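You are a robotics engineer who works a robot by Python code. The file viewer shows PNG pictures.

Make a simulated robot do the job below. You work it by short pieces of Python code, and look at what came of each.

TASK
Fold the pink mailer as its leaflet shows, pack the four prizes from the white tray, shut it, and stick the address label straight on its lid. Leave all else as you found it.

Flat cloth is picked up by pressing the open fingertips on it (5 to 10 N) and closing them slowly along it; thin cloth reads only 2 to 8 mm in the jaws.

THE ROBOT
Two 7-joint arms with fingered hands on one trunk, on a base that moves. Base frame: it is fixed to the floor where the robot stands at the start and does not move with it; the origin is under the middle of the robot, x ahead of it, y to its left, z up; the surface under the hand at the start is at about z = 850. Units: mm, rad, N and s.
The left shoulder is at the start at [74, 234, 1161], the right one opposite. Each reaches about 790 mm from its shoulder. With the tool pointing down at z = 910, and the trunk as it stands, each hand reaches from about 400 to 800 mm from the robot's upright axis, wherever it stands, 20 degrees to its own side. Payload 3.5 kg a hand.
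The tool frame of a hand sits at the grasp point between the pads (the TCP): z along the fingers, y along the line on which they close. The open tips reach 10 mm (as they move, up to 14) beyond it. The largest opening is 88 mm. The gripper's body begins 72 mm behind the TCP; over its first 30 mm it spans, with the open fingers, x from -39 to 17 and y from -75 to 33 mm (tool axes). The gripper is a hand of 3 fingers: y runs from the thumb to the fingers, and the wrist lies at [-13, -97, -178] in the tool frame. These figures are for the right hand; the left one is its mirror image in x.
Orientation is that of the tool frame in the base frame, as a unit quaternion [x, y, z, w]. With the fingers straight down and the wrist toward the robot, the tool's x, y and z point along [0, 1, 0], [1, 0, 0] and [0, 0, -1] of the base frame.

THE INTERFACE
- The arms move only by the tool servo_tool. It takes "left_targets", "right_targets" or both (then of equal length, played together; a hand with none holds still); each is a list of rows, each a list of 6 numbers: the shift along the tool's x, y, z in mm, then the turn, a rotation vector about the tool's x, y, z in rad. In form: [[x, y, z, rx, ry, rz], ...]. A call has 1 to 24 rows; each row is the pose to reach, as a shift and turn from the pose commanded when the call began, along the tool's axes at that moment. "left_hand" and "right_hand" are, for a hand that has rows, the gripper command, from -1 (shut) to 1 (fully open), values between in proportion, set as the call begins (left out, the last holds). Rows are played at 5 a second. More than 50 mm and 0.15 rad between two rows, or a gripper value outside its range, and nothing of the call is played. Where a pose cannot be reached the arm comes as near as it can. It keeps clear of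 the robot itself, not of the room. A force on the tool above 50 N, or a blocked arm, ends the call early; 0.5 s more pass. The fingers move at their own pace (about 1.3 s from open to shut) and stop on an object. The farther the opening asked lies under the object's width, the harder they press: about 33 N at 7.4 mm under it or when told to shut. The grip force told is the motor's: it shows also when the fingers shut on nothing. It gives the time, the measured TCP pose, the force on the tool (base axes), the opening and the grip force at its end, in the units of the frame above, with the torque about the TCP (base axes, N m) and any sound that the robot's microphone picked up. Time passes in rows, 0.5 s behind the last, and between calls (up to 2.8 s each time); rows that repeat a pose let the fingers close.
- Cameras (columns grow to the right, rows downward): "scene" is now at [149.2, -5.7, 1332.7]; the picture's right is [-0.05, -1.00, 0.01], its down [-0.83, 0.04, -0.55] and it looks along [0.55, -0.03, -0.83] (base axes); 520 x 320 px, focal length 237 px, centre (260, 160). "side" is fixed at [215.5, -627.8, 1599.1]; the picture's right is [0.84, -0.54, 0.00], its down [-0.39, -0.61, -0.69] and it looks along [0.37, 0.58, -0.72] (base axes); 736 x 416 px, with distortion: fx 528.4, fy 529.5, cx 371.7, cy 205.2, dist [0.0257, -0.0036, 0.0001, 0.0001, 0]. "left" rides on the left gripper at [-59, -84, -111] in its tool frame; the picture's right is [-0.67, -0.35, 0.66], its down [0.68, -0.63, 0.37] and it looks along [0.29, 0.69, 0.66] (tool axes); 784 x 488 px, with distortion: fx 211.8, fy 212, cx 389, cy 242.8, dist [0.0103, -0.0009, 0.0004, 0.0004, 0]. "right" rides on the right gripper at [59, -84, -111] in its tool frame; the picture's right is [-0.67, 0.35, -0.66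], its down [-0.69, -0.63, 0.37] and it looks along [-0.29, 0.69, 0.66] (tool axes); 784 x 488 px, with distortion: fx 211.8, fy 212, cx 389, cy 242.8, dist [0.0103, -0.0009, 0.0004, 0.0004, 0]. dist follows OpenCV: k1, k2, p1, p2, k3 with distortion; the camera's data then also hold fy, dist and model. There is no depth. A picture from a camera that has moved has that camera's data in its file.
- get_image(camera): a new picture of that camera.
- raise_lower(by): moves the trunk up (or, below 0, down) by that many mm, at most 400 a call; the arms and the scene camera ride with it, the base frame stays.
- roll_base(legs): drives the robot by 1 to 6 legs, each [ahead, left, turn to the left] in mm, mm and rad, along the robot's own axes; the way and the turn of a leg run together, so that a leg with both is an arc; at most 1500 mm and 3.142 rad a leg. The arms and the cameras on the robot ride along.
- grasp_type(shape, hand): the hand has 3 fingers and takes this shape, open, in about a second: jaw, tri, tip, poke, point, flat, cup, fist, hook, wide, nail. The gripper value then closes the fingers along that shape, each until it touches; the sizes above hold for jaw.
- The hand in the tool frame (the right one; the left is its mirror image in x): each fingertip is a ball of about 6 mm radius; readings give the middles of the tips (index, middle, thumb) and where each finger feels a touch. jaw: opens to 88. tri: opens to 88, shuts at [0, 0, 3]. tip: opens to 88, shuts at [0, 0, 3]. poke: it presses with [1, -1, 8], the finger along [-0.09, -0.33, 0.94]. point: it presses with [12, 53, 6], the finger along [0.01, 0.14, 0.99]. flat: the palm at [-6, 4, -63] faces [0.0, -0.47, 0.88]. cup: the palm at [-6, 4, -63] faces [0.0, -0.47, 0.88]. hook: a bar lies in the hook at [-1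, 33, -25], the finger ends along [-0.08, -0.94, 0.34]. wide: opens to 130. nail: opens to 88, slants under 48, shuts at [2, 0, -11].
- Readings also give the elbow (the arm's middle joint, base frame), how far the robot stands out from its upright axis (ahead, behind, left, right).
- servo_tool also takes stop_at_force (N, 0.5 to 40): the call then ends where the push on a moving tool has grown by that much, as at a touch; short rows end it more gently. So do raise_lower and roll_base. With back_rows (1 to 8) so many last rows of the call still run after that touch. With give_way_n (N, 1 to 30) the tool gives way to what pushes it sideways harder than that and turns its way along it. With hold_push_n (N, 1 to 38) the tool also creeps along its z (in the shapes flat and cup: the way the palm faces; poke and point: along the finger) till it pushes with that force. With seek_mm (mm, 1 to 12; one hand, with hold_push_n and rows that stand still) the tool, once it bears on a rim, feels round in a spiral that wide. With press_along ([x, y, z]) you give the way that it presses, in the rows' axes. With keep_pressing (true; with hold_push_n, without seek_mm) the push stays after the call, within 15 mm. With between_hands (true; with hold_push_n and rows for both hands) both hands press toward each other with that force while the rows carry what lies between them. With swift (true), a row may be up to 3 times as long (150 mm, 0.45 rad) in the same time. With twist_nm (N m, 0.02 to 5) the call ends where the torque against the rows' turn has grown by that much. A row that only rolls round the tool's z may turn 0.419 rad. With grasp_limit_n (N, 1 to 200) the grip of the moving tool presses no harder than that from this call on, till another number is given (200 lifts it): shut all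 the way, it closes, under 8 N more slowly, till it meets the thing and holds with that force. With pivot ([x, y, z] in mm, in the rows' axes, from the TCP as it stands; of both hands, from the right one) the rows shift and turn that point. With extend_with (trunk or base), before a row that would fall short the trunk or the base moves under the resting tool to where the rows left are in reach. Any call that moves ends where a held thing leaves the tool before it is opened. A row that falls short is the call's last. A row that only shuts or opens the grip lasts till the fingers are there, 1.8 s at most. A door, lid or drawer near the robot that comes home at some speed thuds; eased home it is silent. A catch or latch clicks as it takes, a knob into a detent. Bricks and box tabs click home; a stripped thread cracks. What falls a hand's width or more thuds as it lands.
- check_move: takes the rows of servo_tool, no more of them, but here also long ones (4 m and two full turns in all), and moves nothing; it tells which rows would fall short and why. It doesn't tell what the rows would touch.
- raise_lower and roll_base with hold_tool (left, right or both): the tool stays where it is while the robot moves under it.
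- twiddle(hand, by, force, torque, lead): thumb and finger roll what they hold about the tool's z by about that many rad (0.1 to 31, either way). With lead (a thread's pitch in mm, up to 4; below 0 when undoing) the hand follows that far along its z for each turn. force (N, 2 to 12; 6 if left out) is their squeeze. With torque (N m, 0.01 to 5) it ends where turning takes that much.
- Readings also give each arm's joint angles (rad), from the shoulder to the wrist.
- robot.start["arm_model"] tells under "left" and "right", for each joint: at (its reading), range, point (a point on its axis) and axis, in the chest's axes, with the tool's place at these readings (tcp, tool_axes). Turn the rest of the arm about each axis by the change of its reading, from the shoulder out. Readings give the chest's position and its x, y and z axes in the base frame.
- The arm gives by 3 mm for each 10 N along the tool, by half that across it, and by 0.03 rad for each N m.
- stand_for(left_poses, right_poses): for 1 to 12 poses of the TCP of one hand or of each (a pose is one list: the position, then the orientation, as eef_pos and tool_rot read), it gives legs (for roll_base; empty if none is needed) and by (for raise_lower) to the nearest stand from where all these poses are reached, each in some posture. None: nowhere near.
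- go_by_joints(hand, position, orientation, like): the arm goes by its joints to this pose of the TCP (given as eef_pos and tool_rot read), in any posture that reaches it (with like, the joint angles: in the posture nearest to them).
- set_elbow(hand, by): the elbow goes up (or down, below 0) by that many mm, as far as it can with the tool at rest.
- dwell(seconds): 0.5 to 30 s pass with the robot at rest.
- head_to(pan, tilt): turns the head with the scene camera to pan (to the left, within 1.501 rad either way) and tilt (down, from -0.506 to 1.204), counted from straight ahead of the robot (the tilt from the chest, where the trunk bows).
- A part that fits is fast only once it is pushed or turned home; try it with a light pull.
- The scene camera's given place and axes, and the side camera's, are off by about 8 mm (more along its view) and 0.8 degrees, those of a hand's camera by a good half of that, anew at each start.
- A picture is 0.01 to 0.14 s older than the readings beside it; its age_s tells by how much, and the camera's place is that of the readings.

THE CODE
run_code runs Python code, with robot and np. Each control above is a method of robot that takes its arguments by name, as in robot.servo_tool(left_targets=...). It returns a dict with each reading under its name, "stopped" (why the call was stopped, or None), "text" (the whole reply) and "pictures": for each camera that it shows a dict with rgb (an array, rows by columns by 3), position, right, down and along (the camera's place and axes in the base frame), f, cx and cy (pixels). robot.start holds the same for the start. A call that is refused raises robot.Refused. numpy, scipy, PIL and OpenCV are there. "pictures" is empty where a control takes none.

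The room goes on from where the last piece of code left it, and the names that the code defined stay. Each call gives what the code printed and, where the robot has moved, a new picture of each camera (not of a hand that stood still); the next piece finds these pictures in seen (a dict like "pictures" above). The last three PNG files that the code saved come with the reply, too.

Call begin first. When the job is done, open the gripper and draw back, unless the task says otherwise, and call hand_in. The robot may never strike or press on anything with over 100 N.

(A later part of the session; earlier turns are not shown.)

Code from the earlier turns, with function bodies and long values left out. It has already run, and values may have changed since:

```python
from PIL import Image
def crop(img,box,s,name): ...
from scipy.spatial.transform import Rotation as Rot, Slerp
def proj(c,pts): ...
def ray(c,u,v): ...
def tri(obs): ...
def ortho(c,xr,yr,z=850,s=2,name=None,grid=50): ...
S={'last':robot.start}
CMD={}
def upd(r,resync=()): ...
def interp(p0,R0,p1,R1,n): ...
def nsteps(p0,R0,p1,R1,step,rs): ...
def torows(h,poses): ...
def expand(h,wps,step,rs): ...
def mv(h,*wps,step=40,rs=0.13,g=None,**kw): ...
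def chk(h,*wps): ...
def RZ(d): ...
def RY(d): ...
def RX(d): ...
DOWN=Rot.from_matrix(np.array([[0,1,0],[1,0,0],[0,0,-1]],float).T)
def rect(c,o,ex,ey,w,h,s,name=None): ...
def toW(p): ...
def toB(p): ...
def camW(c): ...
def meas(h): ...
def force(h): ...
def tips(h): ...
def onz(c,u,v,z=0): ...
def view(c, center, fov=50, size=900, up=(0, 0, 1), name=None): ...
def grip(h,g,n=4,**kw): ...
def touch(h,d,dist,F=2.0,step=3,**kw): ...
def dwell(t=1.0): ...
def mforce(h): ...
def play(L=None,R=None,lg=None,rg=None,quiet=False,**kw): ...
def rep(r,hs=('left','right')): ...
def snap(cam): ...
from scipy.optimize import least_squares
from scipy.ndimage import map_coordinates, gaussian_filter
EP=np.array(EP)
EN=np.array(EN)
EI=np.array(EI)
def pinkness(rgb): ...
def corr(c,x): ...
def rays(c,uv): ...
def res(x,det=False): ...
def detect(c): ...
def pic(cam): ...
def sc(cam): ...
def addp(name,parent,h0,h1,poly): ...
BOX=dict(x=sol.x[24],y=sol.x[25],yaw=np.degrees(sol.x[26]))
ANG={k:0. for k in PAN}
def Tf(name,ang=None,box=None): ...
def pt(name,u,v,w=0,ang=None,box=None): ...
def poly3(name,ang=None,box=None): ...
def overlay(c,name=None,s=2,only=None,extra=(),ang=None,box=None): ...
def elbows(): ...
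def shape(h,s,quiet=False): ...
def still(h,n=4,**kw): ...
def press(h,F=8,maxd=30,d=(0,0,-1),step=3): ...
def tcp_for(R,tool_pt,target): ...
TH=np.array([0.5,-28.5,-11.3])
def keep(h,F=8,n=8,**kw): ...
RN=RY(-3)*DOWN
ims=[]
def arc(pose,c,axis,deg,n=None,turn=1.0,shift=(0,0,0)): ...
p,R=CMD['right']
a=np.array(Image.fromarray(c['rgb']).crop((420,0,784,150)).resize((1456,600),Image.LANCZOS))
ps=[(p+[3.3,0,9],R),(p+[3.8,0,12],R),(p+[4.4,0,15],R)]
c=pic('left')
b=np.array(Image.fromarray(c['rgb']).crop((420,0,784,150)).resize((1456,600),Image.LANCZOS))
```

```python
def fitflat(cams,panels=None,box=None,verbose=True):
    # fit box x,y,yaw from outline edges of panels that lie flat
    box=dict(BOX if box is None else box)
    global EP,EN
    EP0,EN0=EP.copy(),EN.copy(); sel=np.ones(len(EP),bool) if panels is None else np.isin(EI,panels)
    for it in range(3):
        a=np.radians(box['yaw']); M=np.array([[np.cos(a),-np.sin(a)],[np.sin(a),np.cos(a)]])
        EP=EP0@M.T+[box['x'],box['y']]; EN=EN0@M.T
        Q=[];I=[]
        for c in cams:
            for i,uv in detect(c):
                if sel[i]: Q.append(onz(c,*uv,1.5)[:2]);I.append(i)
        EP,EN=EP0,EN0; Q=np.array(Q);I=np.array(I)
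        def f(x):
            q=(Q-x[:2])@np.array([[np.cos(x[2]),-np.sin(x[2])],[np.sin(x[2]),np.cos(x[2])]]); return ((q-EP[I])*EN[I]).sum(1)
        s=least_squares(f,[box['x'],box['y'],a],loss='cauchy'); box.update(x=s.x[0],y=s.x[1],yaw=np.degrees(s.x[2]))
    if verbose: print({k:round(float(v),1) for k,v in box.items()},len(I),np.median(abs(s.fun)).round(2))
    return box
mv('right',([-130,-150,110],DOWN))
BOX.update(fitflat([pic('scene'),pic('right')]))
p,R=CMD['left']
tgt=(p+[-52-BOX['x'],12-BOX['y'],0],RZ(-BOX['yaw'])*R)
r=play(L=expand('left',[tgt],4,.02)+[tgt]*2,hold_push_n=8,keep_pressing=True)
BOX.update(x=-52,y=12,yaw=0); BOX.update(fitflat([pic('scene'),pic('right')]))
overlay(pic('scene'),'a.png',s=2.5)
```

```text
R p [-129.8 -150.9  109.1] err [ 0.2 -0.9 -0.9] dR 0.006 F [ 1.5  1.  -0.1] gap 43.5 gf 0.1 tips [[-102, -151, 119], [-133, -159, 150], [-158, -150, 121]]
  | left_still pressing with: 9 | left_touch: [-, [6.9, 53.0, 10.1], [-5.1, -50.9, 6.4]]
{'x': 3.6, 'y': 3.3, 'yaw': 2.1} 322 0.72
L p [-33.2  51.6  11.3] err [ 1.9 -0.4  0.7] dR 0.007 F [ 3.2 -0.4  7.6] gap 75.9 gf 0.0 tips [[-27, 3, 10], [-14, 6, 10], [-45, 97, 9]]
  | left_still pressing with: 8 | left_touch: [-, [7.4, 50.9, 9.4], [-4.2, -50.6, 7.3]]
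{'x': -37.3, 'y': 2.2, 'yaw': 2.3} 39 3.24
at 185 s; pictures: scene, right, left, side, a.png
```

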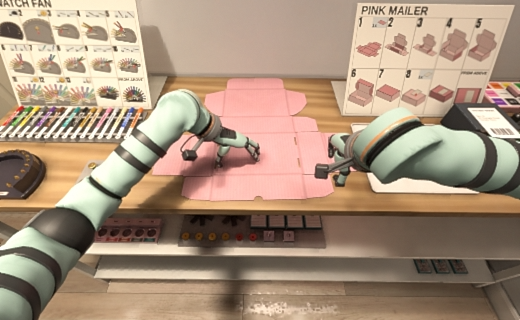

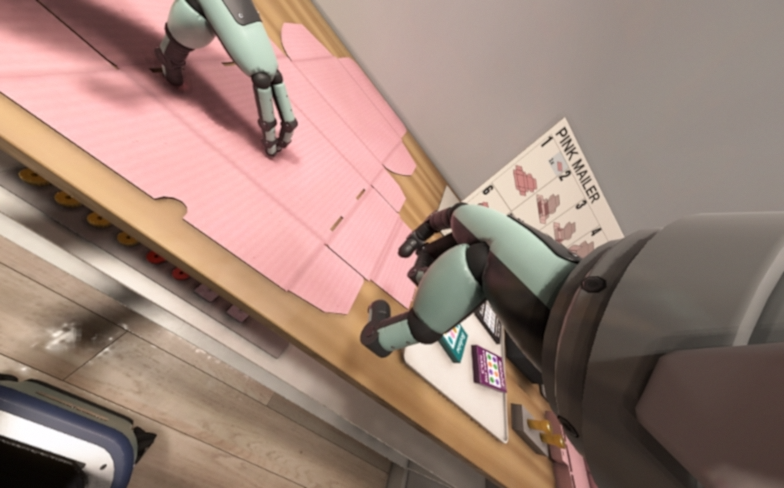

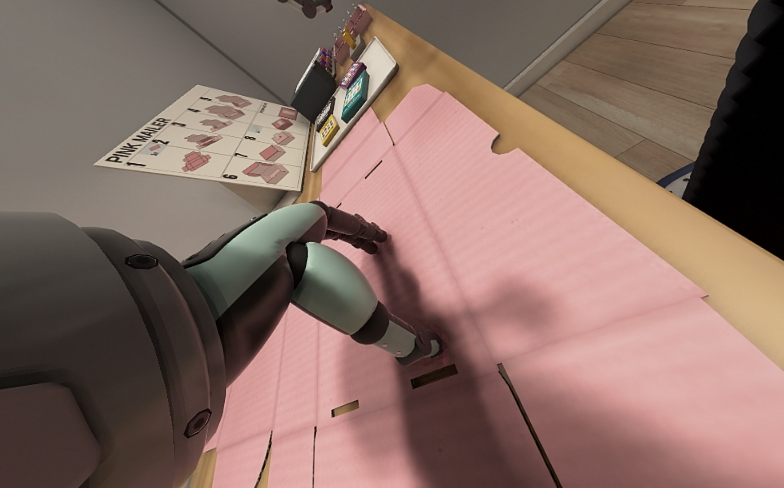

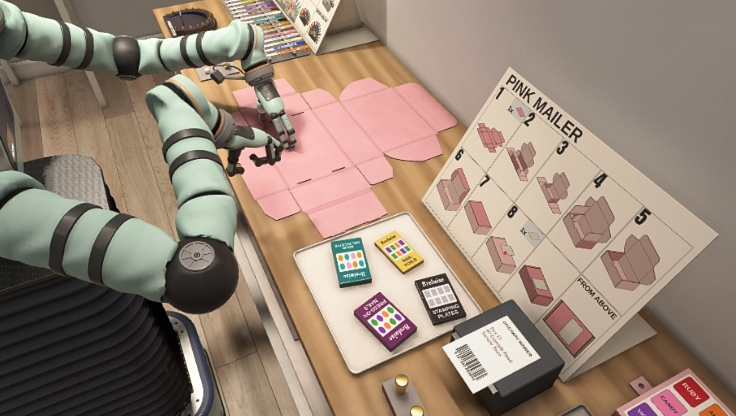

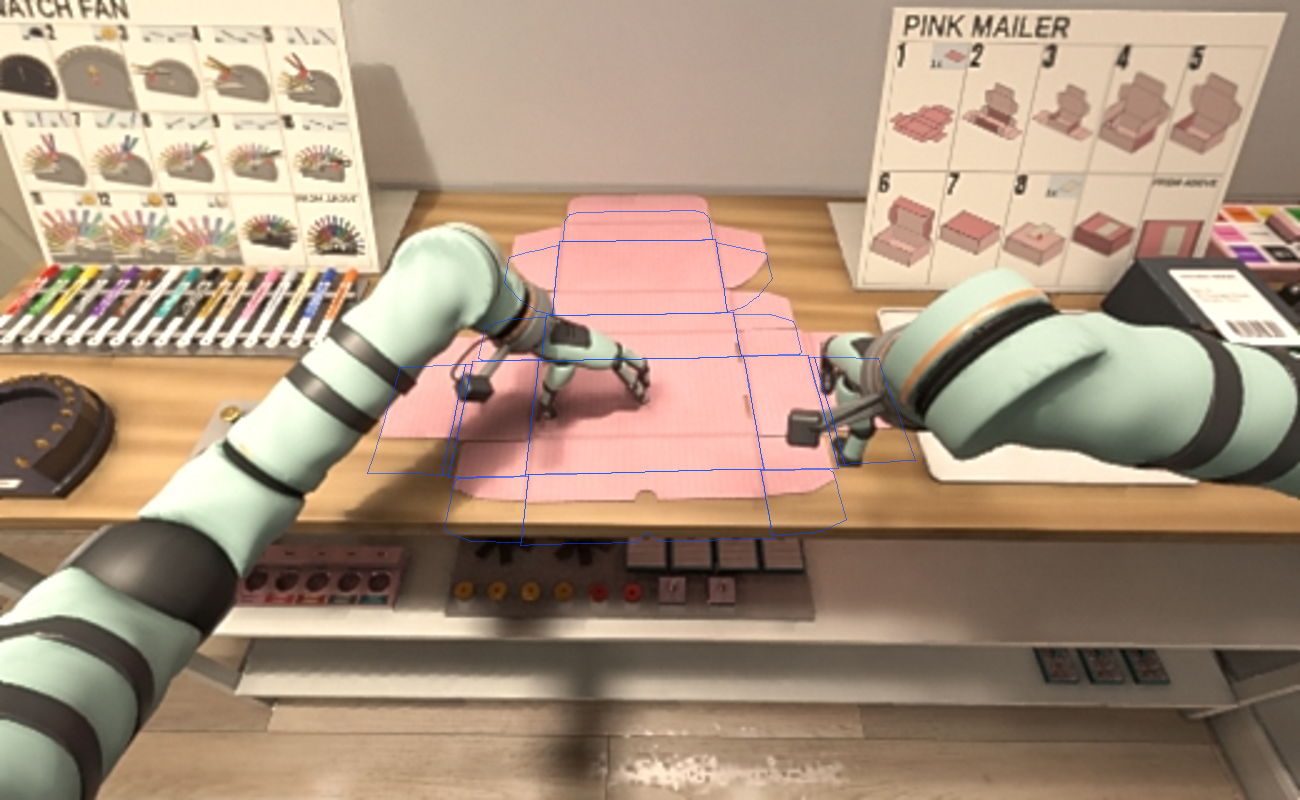

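```python
BOX.update(x=3.6,y=3.3,yaw=2.1); BOX.update(fitflat([pic('scene'),pic('right')]))
mv('left',([45,20,40],RZ(-80)*DOWN))
shape('left','wide')
print(S['last']['left_fingertips'])
mv('left',([45,20,18],RZ(-80)*DOWN))
touch('left',[0,0,-1],30,F=2,step=2)
keep('left',8)
print(S['last']['left_fingertips'])
p,R=CMD['left']
tgt=(p+[-20,3,0],RZ(-1)*R)
r=play(L=expand('left',[tgt],3,.02)+[tgt]*2,hold_push_n=8,keep_pressing=True)
overlay(pic('scene'),'a.png',s=2.5)
```

```text
{'x': 3.4, 'y': 3.2, 'yaw': 2.1} 331 0.69
L p [44.4 21.3 34.9] err [-0.6  1.3 -5.1] dR 0.006 F [-0.6 -0.2  0.2] gap 84.1 gf 0.1 tips [[48, -27, 32], [62, -27, 31], [35, 72, 35]]
L p [44.5 21.7 34.9] err [-0.3  1.2 -3.1] dR 0.003 F [ 0.3 -0.3  0. ] gap 129.0 gf 0.1 tips [[52, -47, 45], [65, -45, 44], [32, 91, 48]]
[[-4.7, 69.1, -10.5], [8.5, 68.8, -9.5], [-0.4, -70.2, -12.6]]
L p [45.4 20.1 14.8] err [ 0.4  0.1 -3.2] dR 0.005 F [ 0.3 -0.6  0. ] gap 129.9 gf 0.1 tips [[53, -50, 27], [67, -48, 25], [33, 90, 28]]
L p [43.3 20.7 -2.9] err [-1.9  0.6 10.4] dR 0.001 F [ 0.8 -0.1  0.2] gap 129.6 gf 0.1 tips [[51, -49, 9], [64, -48, 9], [30, 90, 11]]
  | left_touch: [-, [7.9, 75.2, -6.5], -] | stopped in row 12 (left hand): the force on the tool changed by as much as was asked; the commanded pose now lies on the row's line, as far along as the tool got
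L p [44.9 20.3 -4.1] err [ 1.7 -0.4 -1.2] dR 0.015 F [-0.8  1.8  7. ] gap 129.6 gf 0.0 tips [[53, -50, 9], [66, -49, 8], [32, 90, 9]]
  | left_still pressing with: 8 | left_touch: [-, [7.8, 75.2, -5.9], [-1.0, -70.7, -8.2]]
[[-4.4, 70.3, -12.4], [9.0, 71.9, -10.9], [-0.6, -70.9, -13.5]]
L p [24.2 22.9 -2.8] err [-0.7 -0.4  1.3] dR 0.011 F [ 2.7 -0.7  8. ] gap 129.9 gf 0.1 tips [[31, -47, 10], [44, -47, 10], [12, 93, 9]]
  | left_still pressing with: 8 | left_touch: [-, [8.7, 75.2, -5.7], [-0.7, -70.4, -6.7]]
at 199 s; pictures: scene, left, side, a.png
```

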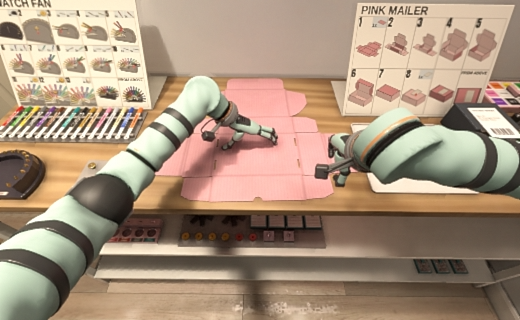

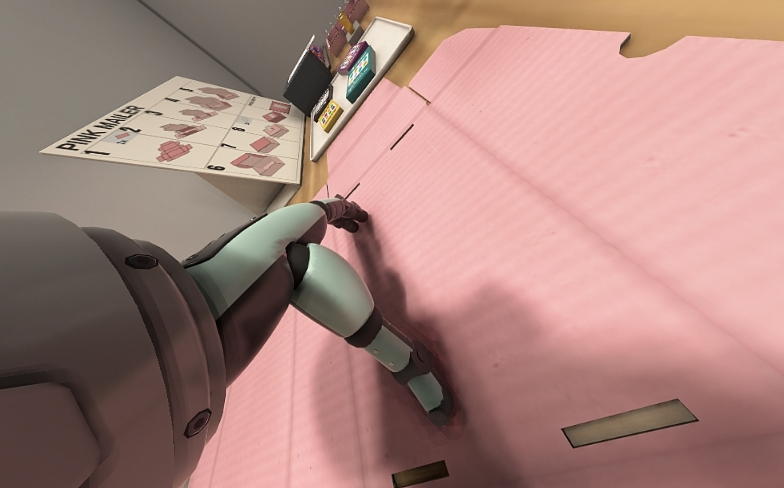

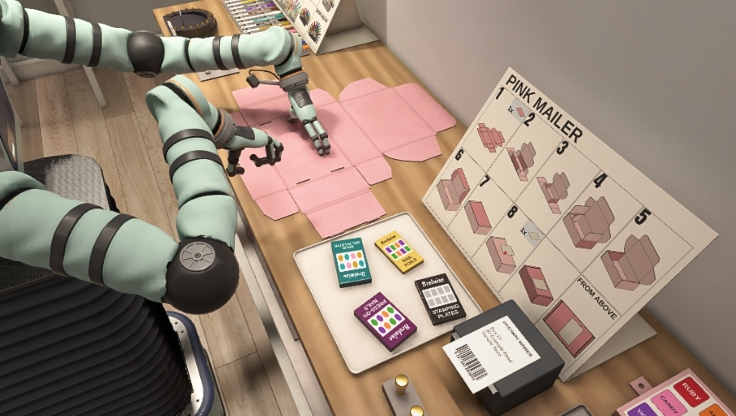

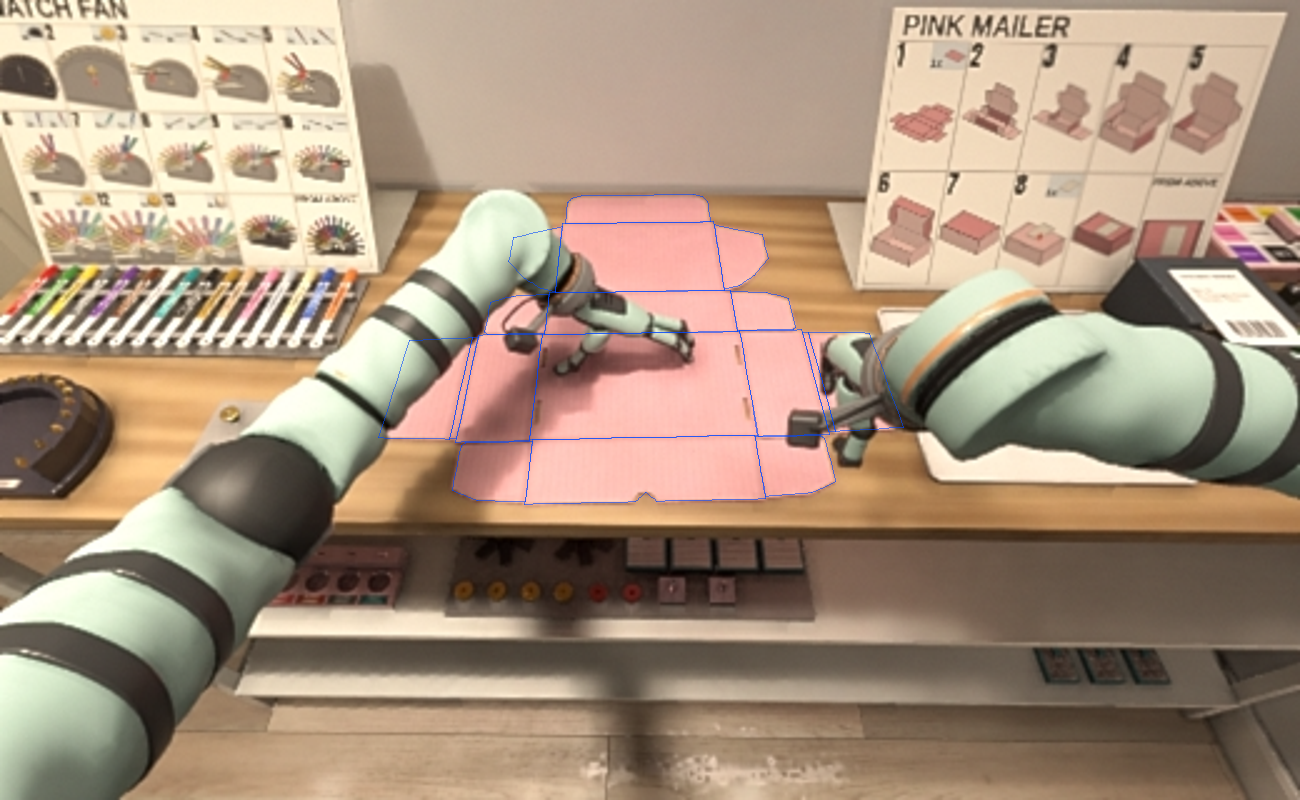

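```python
def both(Lw,Rw,step=40,rs=0.13,**kw):
    L=expand('left',Lw,step,rs); R=expand('right',Rw,step,rs)
    return play(L=L,R=R,**kw)
mv('left',([24,23,60],None))
shape('left','poke',1); shape('right','poke',1)
both([([80,236,70],RZ(-15)*DOWN),([80,236,20],None)],[([95,-224,90],RZ(15)*DOWN),([95,-224,20],None)])
touch('left',[0,0,-1],20,F=2,step=2); touch('right',[0,0,-1],20,F=2,step=2)
pl,Rl=CMD['left']; pr,Rr=CMD['right']
tl=(np.array([21,240,pl[2]]),Rl); tr=(np.array([21,-220,pr[2]]),Rr)
n=18
r=play(L=[CMD['left']]*3+interp(pl,Rl,*tl,n)+[tl]*2,R=[CMD['right']]*3+interp(pr,Rr,*tr,n)+[tr]*2,hold_push_n=2.5)
BOX.update(x=-50,y=8,yaw=0)
overlay(pic('scene'),'a.png',s=2.5)
```

```text
L p [23.6 22.8 55. ] err [-0.4 -0.2 -5. ] dR 0.011 F [-0.1  0.1  0.2] gap 130.0 gf 0.0 tips [[31, -47, 67], [44, -45, 65], [12, 93, 68]]
L p [ 80.8 236.   18.6] err [ 0.8 -0.  -1.4] dR 0.011 F [-0.4  0.6  0.2] gap 0.0 gf 0.1 tips [[79, 235, 16], [79, 244, 58], [77, 231, 53]]
R p [  95.2 -223.6   19.5] err [ 0.2  0.4 -0.5] dR 0.006 F [ 0.2 -0.4  0.6] gap 0.0 gf 0.0 tips [[95, -221, 17], [94, -232, 60], [91, -219, 54]]
L p [ 81.3 234.6   9. ] err [ 1.  -1.4  9.6] dR 0.006 F [-0.   0.2  0.3] gap 0.0 gf 0.0 tips [[79, 233, 7], [80, 243, 48], [77, 230, 44]]
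  | stopped in row 7 (left hand): the force on the tool changed by as much as was asked; the commanded pose now lies on the row's line, as far along as the tool got
R p [  96.9 -225.1   10.3] err [ 1.8 -1.3 10.5] dR 0.004 F [ 0.3 -0.1 -0.1] gap 0.0 gf 0.1 tips [[96, -224, 7], [96, -234, 51], [93, -221, 45]]
  | stopped in row 7 (right hand): the force on the tool changed by as much as was asked; the commanded pose now lies on the row's line, as far along as the tool got
L p [ 21.6 240.   10.1] err [0.6 0.  1.1] dR 0.004 F [0.5 0.  1.2] gap 0.0 gf 0.1 tips [[22, 237, 7], [20, 248, 50], [18, 236, 45]]
R p [  20.4 -218.8    9.5] err [-0.6  1.2 -0.8] dR 0.002 F [0.4 0.1 0.7] gap 0.0 gf 0.1 tips [[20, -217, 6], [19, -227, 50], [16, -214, 44]]
  | left_touch: [[-3.1, 1.9, 8.2], -, -] | right_touch: [[2.9, 0.0, 8.6], -, -]
at 215 s; pictures: scene, right, left, side, a.png
```

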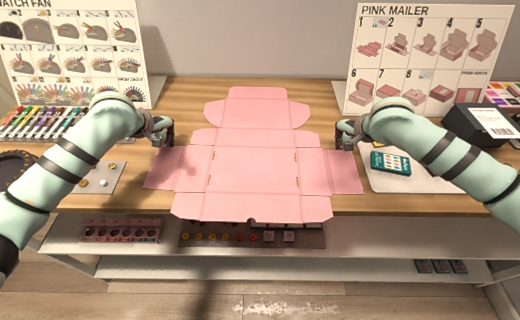

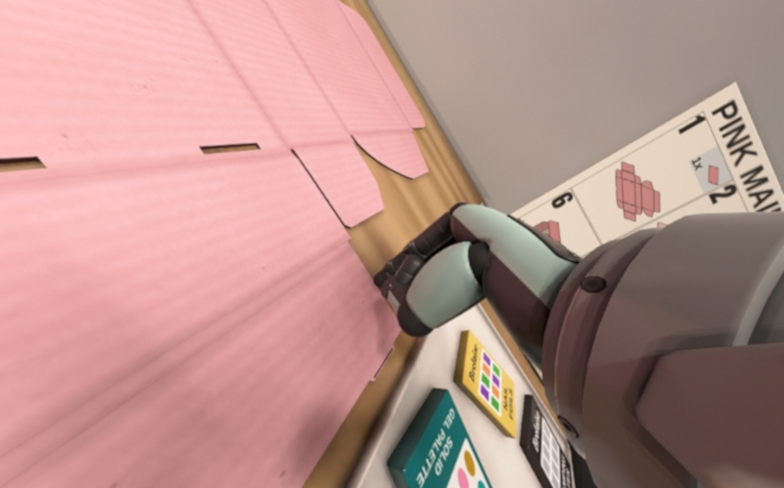

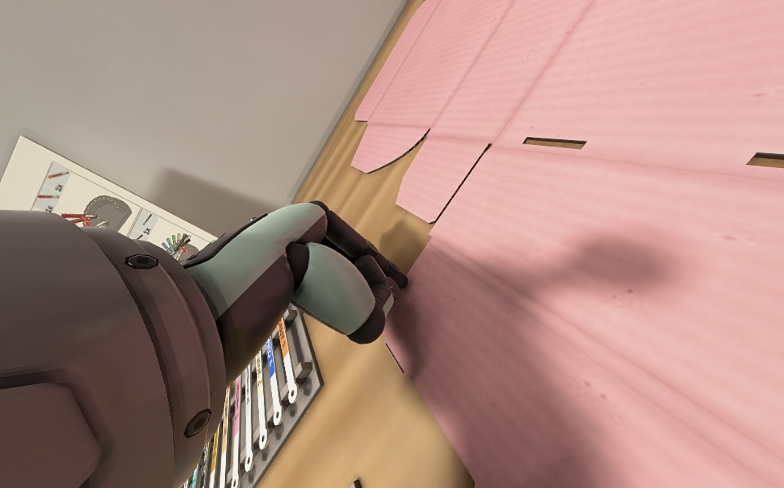

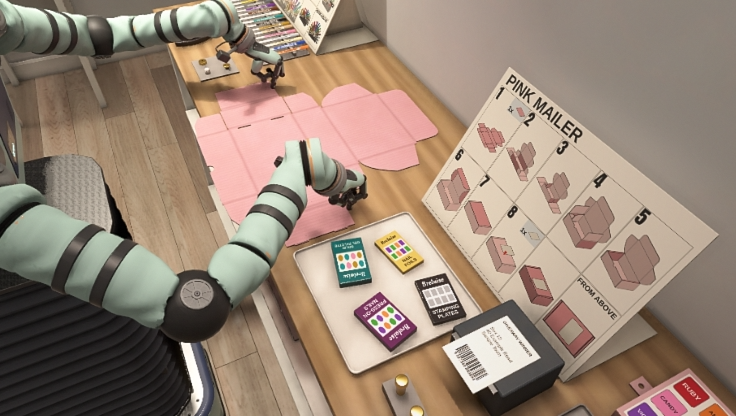

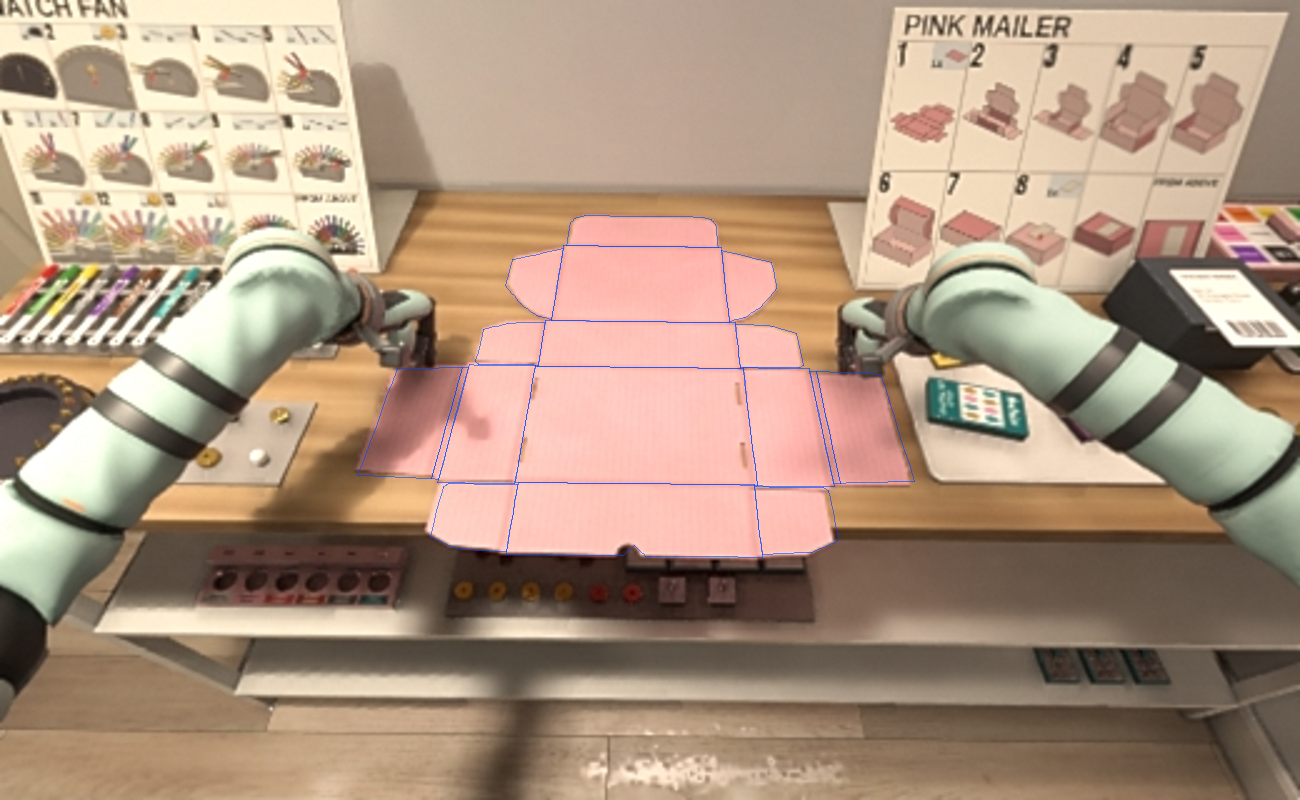

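```python
both([([25,240,120],None)],[([25,-220,120],None)])
BOX.update(fitflat([pic('scene'),pic('right'),pic('left')]))
def roll(legs,**kw):
    r=upd(robot.roll_base(legs=legs,**kw),('left','right')); print('base',toW(r['robot x, y, heading'][:2]+[850])[:2],round(np.degrees(r['robot x, y, heading'][2])+6.3,1),r['stopped']); return r
roll([[-80,0,0]])
shape('left','wide',1); shape('right','nail',1)
def B(u,v,w=0): return pt('floor',u,v,w-1.0)
def YB(d=0): return RZ(BOX['yaw']+d)
mv('left',(B(50,30,100),YB(-88)*DOWN),(B(50,30,12),None))
touch('left',[0,0,-1],30,F=2,step=2); keep('left',10)
TH=np.array([0.3,-29.3,-11.])
RN=YB(0)*RY(-35)*DOWN
chk('right',(tcp_for(RN,TH,B(-175,-70,60)),RN),(tcp_for(RN,TH,B(-175,-70,-12)),RN))
mv('right',(tcp_for(RN,TH,B(-175,-70,70)),RN),g=0.0)
mv('right',(tcp_for(RN,TH,B(-165,-70,-12)),RN))
elbows()
```

```text
L p [ 24.4 238.  120.7] err [-0.6 -2.   0.7] dR 0.004 F [-0.6  0.4  0.4] gap 0.0 gf 0.2 tips [[24, 236, 118], [23, 246, 160], [20, 233, 156]]
R p [  26.8 -221.7  117.2] err [ 1.8 -1.7 -2.8] dR 0.002 F [-0.   1.1  0.1] gap 0.0 gf 0.0 tips [[26, -220, 114], [26, -230, 158], [23, -217, 152]]
{'x': -50.7, 'y': 11.3, 'yaw': -1.1} 447 1.09
base [-655.7  -11.1] -0.1 None
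L p [  1.3  50.8 103.3] err [ 1.5 10.5 91.3] dR 0.065 F [-0.4 -0.1 -0.2] gap 129.6 gf 0.0 tips [[2, -19, 116], [16, -19, 115], [-4, 122, 115]]
  | left hand out of reach, approached as far as the arm can: row 10 (row 10: the arm is stretched; short by 11.0 mm and 0.07 rad)
L p [-1.  50.4 72.1] err [-2.4 -0.4 -1.2] dR 0.012 F [ 0.8 -0.9  0.2] gap 129.6 gf 0.0 tips [[-1, -20, 84], [14, -20, 83], [-7, 121, 85]]
L p [-3.4 51.3 62.5] err [ -3.7   0.7 -10.3] dR 0.004 F [ 0.1  0.  -0. ] gap 129.6 gf 0.0 tips [[-3, -19, 75], [12, -19, 74], [-9, 122, 75]]
  | left_still pressing with: 10 | left hand out of reach, approached as far as the arm can: row 3 (row 3: the arm is stretched; short by 0.0 mm and 0.0 rad)
every row is in reach
right fingertips at the last pose, as now bent (base frame): [[409.0, 165.0, 870.0], [344.0, 165.0, 877.0], [330.0, 175.0, 816.0]]
R p [-197.4  -54.9   75.9] err [-0.6  1.3 -1.9] dR 0.003 F [ 1.1 -1.1  0.7] gap 43.9 gf 0.0 tips [[-181, -55, 100], [-223, -62, 107], [-227, -54, 70]]
  | left_still pressing with: 10
R p [-188.6  -55.6   -4.9] err [-1.9  0.7 -0.7] dR 0.002 F [-0.1 -0.3 -0.2] gap 43.9 gf 0.1 tips [[-172, -56, 20], [-214, -63, 26], [-220, -55, -11]]
  | left_still pressing with: 10
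elbows [-285.3  177.9  286.8] [-403.1 -348.1   85.2] jL [1.574, 0.211, -0.386, 0.122, 1.794, -1.637, -0.929] jR [0.778, 0.522, -1.248, 2.044, 0.12, -1.934, 2.112]
at 231 s; pictures: scene, right, left, side
```

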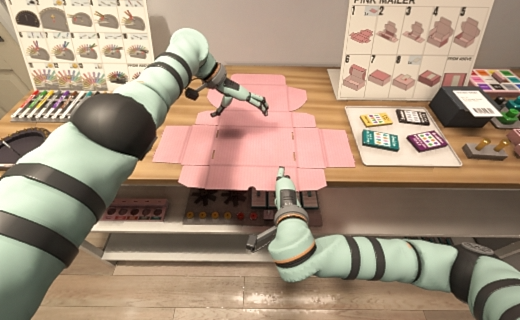

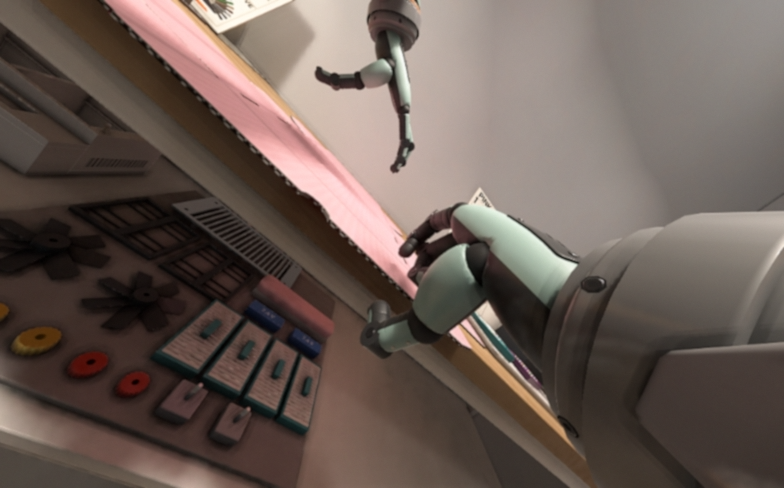

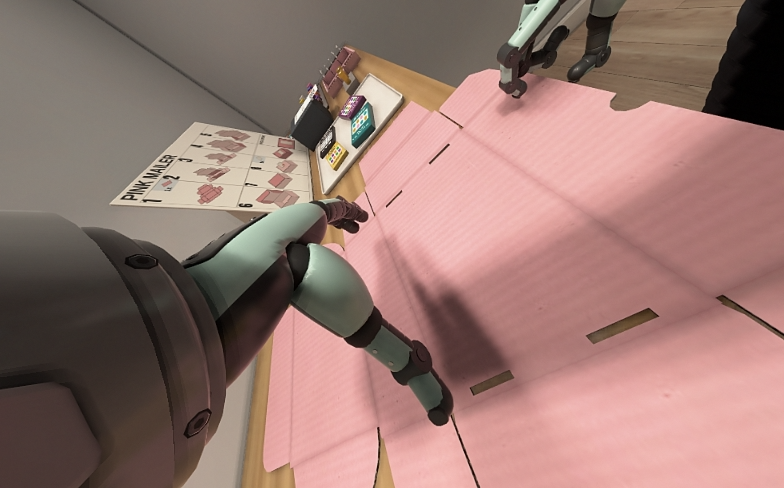

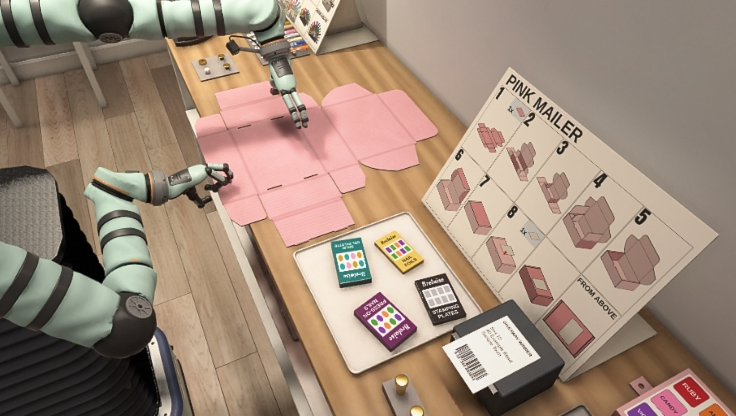

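```python
class Short(Exception): pass
_play=play
def play(L=None,R=None,lg=None,rg=None,quiet=False,ok=False,**kw):
    r=_play(L,R,lg,rg,quiet,**kw)
    t=r['text']
    if not ok and ('out of reach' in t or (r['stopped'] and 'as was asked' not in r['stopped'])):
        if quiet: rep(r)
        raise Short(str(r['stopped']))
    return r
mv('left',(B(50,30,80),YB(-78)*DOWN),ok=True)
roll([[55,0,0]],hold_tool='both')
mv('left',(B(45,30,12),YB(-78)*DOWN))
touch('left',[0,0,-1],30,F=2,step=2); keep('left',10)
mv('right',(tcp_for(RN,TH,B(-165,-70,-12)),RN))
elbows()
overlay(pic('left'),'a.png',s=2)
```

```text
L p [-0.2 40.4 78.8] err [-0.1  0.1 -1.2] dR 0.007 F [ 0.1  0.3 -0.3] gap 129.6 gf 0.0 tips [[8, -29, 91], [22, -28, 90], [-14, 110, 91]]
base [-604.6  -13.9] 0.2 None
L p [-4.8 39.3 12.1] err [ 0.3 -1.1  0.1] dR 0.003 F [-0.5 -0.3  0.3] gap 129.6 gf 0.1 tips [[3, -30, 25], [18, -29, 23], [-18, 109, 25]]
L p [-5.2 40.  -2.8] err [-0.2  0.  15.2] dR 0.002 F [-0.5 -0.6  0.8] gap 129.6 gf 0.1 tips [[3, -30, 10], [17, -28, 10], [-19, 110, 10]]
  | left_touch: [-, [6.3, 74.1, -5.6], -] | stopped in row 9 (left hand): the force on the tool changed by as much as was asked; the commanded pose now lies on the row's line, as far along as the tool got
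L p [-5.5 40.3 -4.5] err [-0.2  0.4 -1.7] dR 0.016 F [-0.6  2.3  8.6] gap 129.6 gf 0.0 tips [[2, -29, 9], [17, -28, 9], [-19, 110, 8]]
  | left_still pressing with: 10 | left_touch: [-, [8.5, 75.1, -6.2], [0.1, -71.0, -8.7]]
R p [-186.1  -56.1   -2.2] err [0.7 0.3 2. ] dR 0.002 F [-1.   0.4  0.1] gap 43.9 gf 0.0 tips [[-169, -56, 22], [-212, -63, 29], [-217, -55, -9]]
  | left_still pressing with: 10 | left_touch: [-, [8.0, 75.0, -6.1], [0.3, -70.8, -8.9]]
elbows [-276.3  251.   144.1] [-373.1 -352.1   62.5] jL [1.059, 0.293, -0.374, 1.007, 1.606, -1.63, -0.456] jR [0.677, 0.501, -1.288, 2.168, 0.077, -2.079, 2.128]
at 240 s; pictures: scene, left, side, a.png
```

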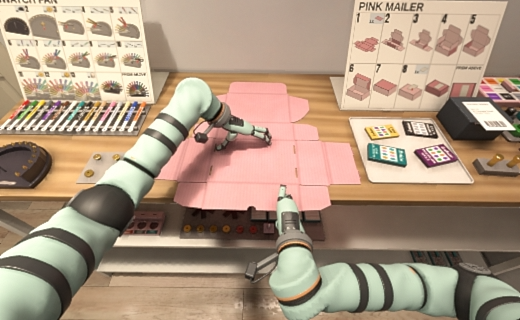

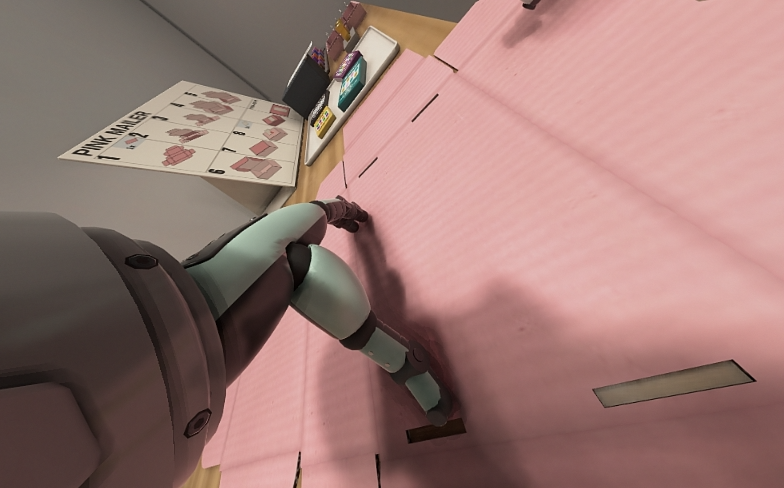

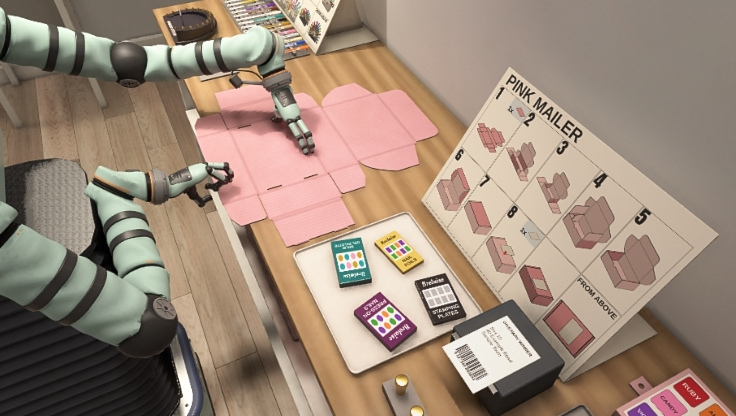

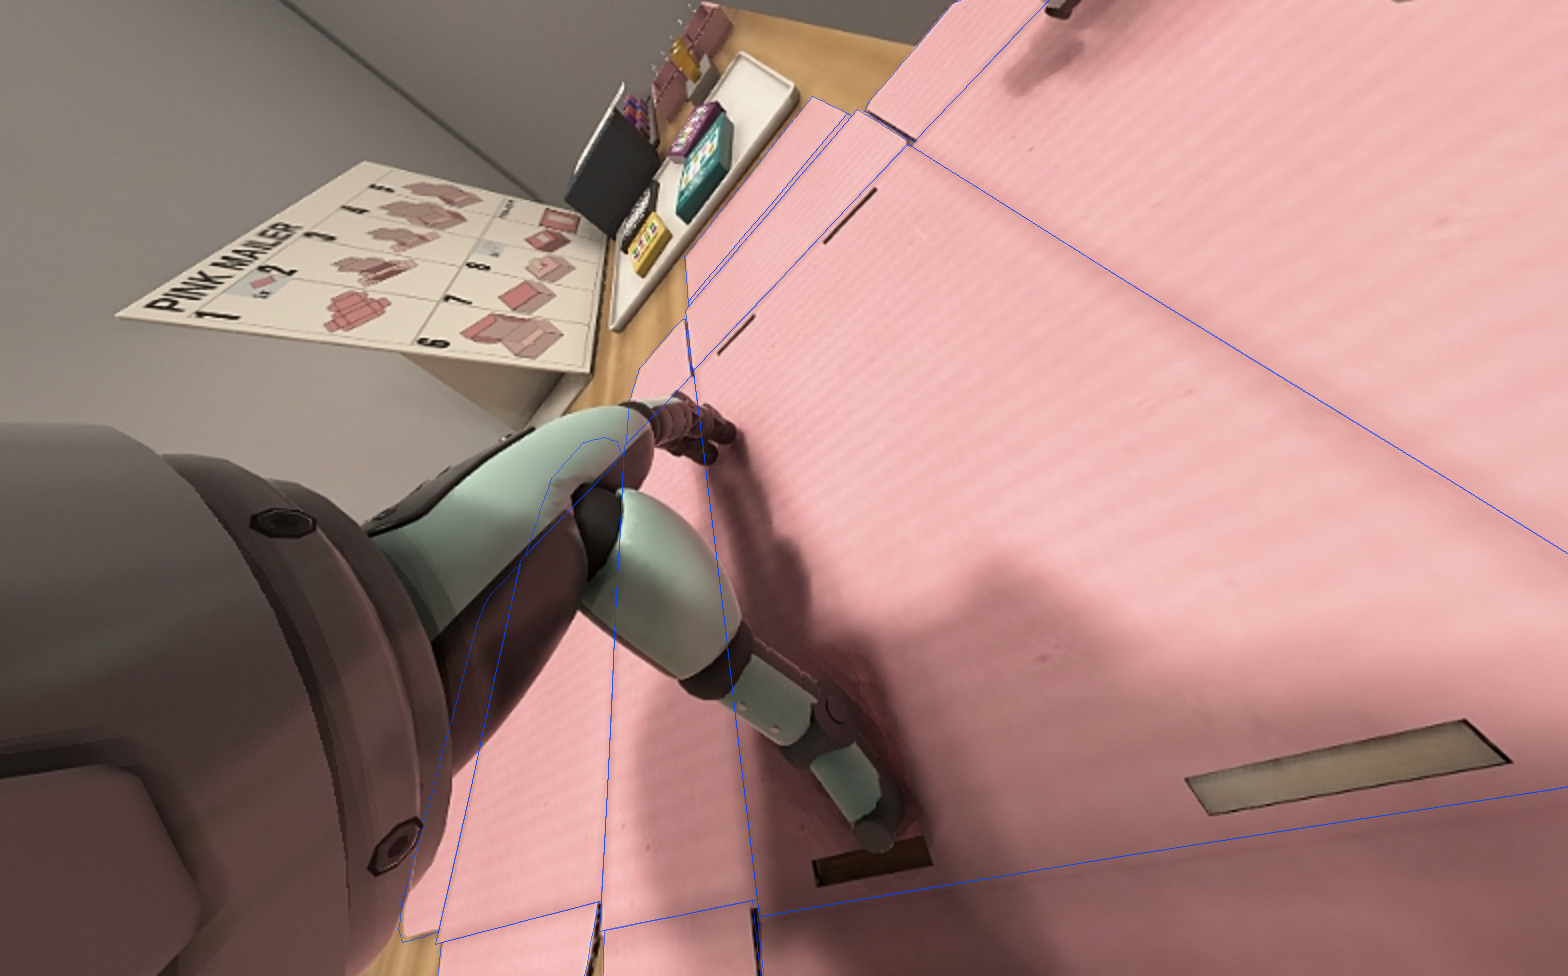

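```python
def A_(**k):
    a=dict(ANG); a.update(k); return a
def grads(c):
    if '_g' not in c:
        f=gaussian_filter(c['rgb'].astype(float),(0.8,0.8,0)); f=np.log(f+20)
        ch=[f.mean(-1),2*(f[...,2]-f[...,1]),2*(f[...,0]-f[...,1])]
        c['_g']=[(np.gradient(x,axis=1),np.gradient(x,axis=0)) for x in ch]
    return c['_g']
def escore(c,names,ang,box=None):
    G=grads(c); H,Wd=c['rgb'].shape[:2]; tot=0;n=0
    for k in names:
        q=poly3(k,ang,box); q=np.vstack([q,q[:1]]); P3=[];T3=[]
        for a,b in zip(q[:-1],q[1:]):
            L=np.linalg.norm(b-a); m=max(1,int(L/4)); t=(np.arange(m)+.5)/m
            P3.append(a+(b-a)*t[:,None]); T3.append(np.tile((b-a)/L,(m,1)))
        P3=np.vstack(P3);T3=np.vstack(T3); ok=((P3-c['position'])@c['along'])>15
        uv=proj(c,P3); tv=proj(c,P3+T3)-uv; tv/=np.linalg.norm(tv,axis=1)[:,None]+1e-9
        ok&=(uv[:,0]>1)&(uv[:,0]<Wd-2)&(uv[:,1]>1)&(uv[:,1]<H-2); uv=uv[ok];tv=tv[ok]; s=0;s2=0
        for gx,gy in G:
            ax=map_coordinates(gx,[uv[:,1],uv[:,0]],order=1); ay=map_coordinates(gy,[uv[:,1],uv[:,0]],order=1)
            s=s+(-tv[:,1]*ax+tv[:,0]*ay)**2; s2=s2+(tv[:,0]*ax+tv[:,1]*ay)**2
        tot+=np.sum(np.minimum(np.maximum(np.sqrt(s)-2*np.sqrt(s2),0),0.06)); n+=len(P3)
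    return tot/n
def scan(name,cams,lo,hi,names=None,setit=True,step=1.0):
    th=np.arange(lo,hi+.1,step); sc_=np.array([sum(escore(c,names or [name],A_(**{name:t})) for c in cams) for t in th])
    pk=[i for i in np.argsort(-sc_) if (i==0 or sc_[i]>=sc_[i-1]) and (i==len(th)-1 or sc_[i]>=sc_[i+1])][:3]
    print(name,[(float(th[i]),round(float(sc_[i])*1000,1)) for i in pk])
    if setit: ANG[name]=float(th[pk[0]])
    return th[pk[0]]
def fpose(th,r=60,v=-70,w=-8):
    R=YB(0)*RY(np.interp(th,[0,75,140],[-35,-5,5]))*DOWN
    return (tcp_for(R,TH,pt('F',-74-r,v,w,A_(F=th))),R)
def sweep(h,f,t0,t1,dt=4,hold=3,**kw):
    n=max(1,int(np.ceil(abs(t1-t0)/dt))); ps=[f(t) for t in np.linspace(t0,t1,n+1)]
    ps=expand(h,ps[:1],15,.1)+ps[1:]+[ps[-1]]*hold
    return play(L=ps,**kw) if h=='left' else play(R=ps,**kw)
mv('right',fpose(-4),step=6)
for a,b in ((-4,15),(15,30),(30,45)):
    sweep('right',fpose,a,b,hold=8,quiet=True); cams=[pic('scene'),pic('side')]; print(b,mforce('right').round(2).tolist(),S['last'].get('right_touch')); scan('F',cams,0,70,['F','eFL','eFR'])
sweep('right',fpose,45,0); cams=[pic('scene'),pic('side'),pic('right')]; scan('F',cams,0,70,['F','eFL','eFR'])
overlay(cams[1],'a.png',s=2)
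```

```text
R p [-156.3  -56.3   -2.7] err [-1.2  0.7  0.7] dR 0.002 F [ 0.2 -0.8  0.4] gap 43.9 gf 0.0 tips [[-140, -56, 22], [-182, -64, 28], [-187, -56, -9]]
  | left_still pressing with: 10 | left_touch: [-, [7.7, 74.9, -6.5], [0.0, -70.8, -8.2]]
15 [-0.63, 0.26, -2.07] [None, None, [-0.6, -24.7, -15.8]]
F [(13.0, 60.2), (58.0, 21.5), (63.0, 20.5)]
30 [-2.74, 0.23, -2.05] [None, None, [0.4, -26.8, -15.7]]
F [(23.0, 40.9), (68.0, 18.2), (43.0, 17.3)]
45 [-5.66, -3.25, -1.81] [None, None, [-3.2, -36.7, -25.4]]
F [(31.0, 33.4), (23.0, 27.4), (19.0, 26.8)]
R p [-156.9  -58.1    1.7] err [-1.1 -1.1  0.9] dR 0.002 F [ 0.2 -0.2  0. ] gap 44.0 gf 0.1 tips [[-140, -58, 26], [-183, -65, 33], [-187, -56, -7]]
  | left_still pressing with: 10 | left_touch: [-, [8.2, 75.6, -5.8], [-0.5, -71.1, -8.2]]
F [(3.0, 73.0), (0.0, 63.9), (14.0, 50.8)]
at 254 s; pictures: scene, right, side, a.png
```

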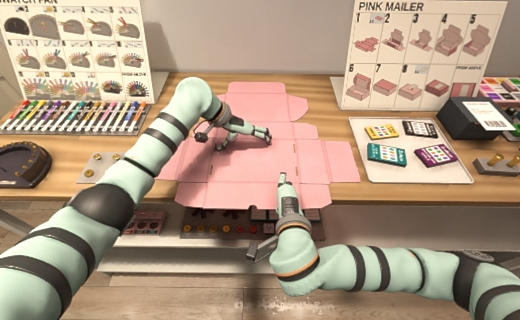

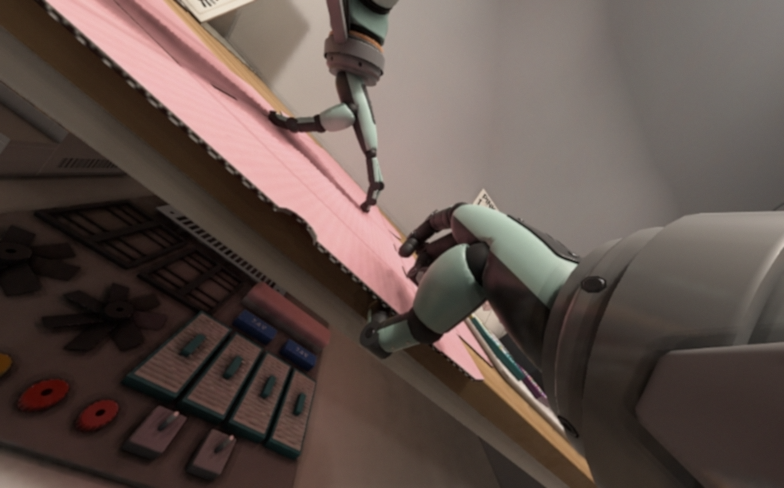

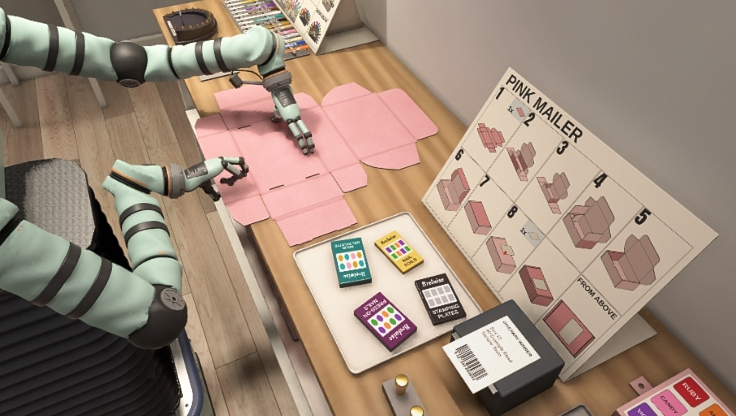

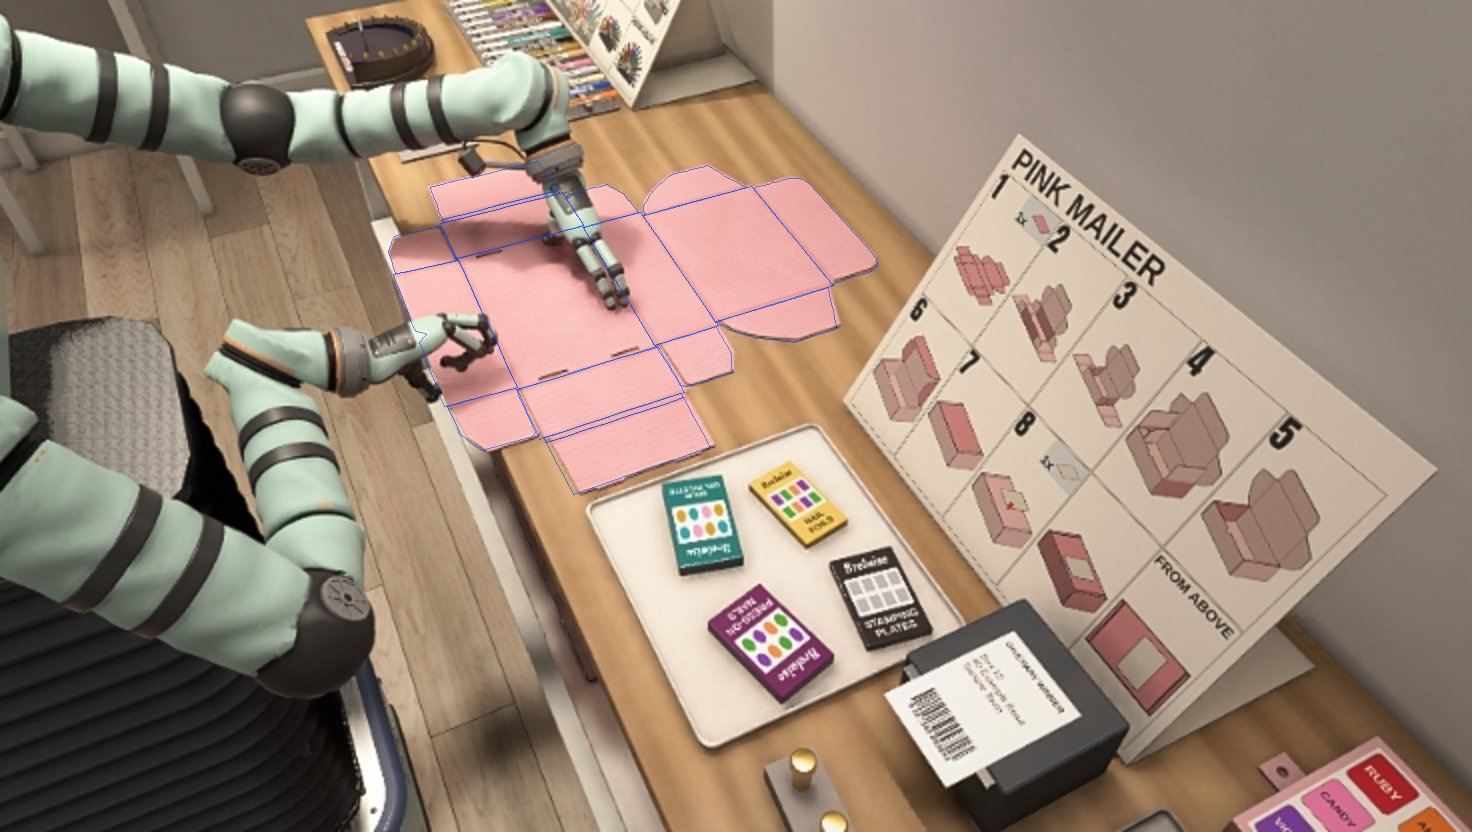

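```python
mv('right',fpose(-5),step=6,quiet=True)
mv('left',(B(45,30,15),None),quiet=True)
BOX.update(fitflat([pic('scene'),pic('side'),pic('left')],panels=list(range(4,14))))
mv('left',(B(-10,25,12),YB(-82)*DOWN))
touch('left',[0,0,-1],30,F=2,step=2,quiet=True); keep('left',16)
f1=lambda t:fpose(t,r=63,v=-75)
for a,b in ((-4,15),(15,30),(30,45),(45,60)):
    sweep('right',f1,a,b,hold=8,quiet=True); cams=[pic('scene'),pic('side')]; print(b,mforce('right').round(2).tolist(),S['last'].get('right_touch')); scan('F',cams,0,90,['F','eFL','eFR'])
    if np.linalg.norm(mforce('right'))>7: break
overlay(cams[1],'a.png',s=2)
```

```text
{'x': -48.8, 'y': 10.2, 'yaw': -0.2} 373 0.94
L p [-56.2  34.2   8.9] err [ 2.5 -1.  -3.1] dR 0.008 F [ 0.4 -0.2 -0.2] gap 129.3 gf 0.0 tips [[-52, -36, 22], [-38, -34, 20], [-65, 104, 22]]
L p [-55.9  36.7  -4.8] err [ 2.2  1.2 -3.6] dR 0.026 F [-0.3  3.9 13.6] gap 130.0 gf 0.0 tips [[-51, -32, 8], [-37, -34, 9], [-65, 107, 7]]
  | left_still pressing with: 16 | left_touch: [-, [8.2, 75.9, -6.2], [-0.6, -71.0, -8.7]]
15 [-0.66, 0.67, -3.18] [None, None, [0.7, -24.9, -15.1]]
F [(11.0, 52.6), (84.0, 22.4), (80.0, 21.8)]
30 [-2.13, -0.11, -4.34] [None, None, [-0.1, -25.1, -13.9]]
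F [(25.0, 50.4), (83.0, 22.6), (81.0, 22.4)]
45 [-2.01, 0.39, -4.0] [None, None, [0.2, -25.0, -14.1]]
F [(42.0, 53.0), (58.0, 45.2), (28.0, 32.6)]
60 [-2.95, -0.37, -2.85] [None, None, [0.7, -24.2, -12.9]]
F [(59.0, 84.8), (80.0, 53.6), (12.0, 48.9)]
at 272 s; pictures: scene, right, left, side, a.png
```

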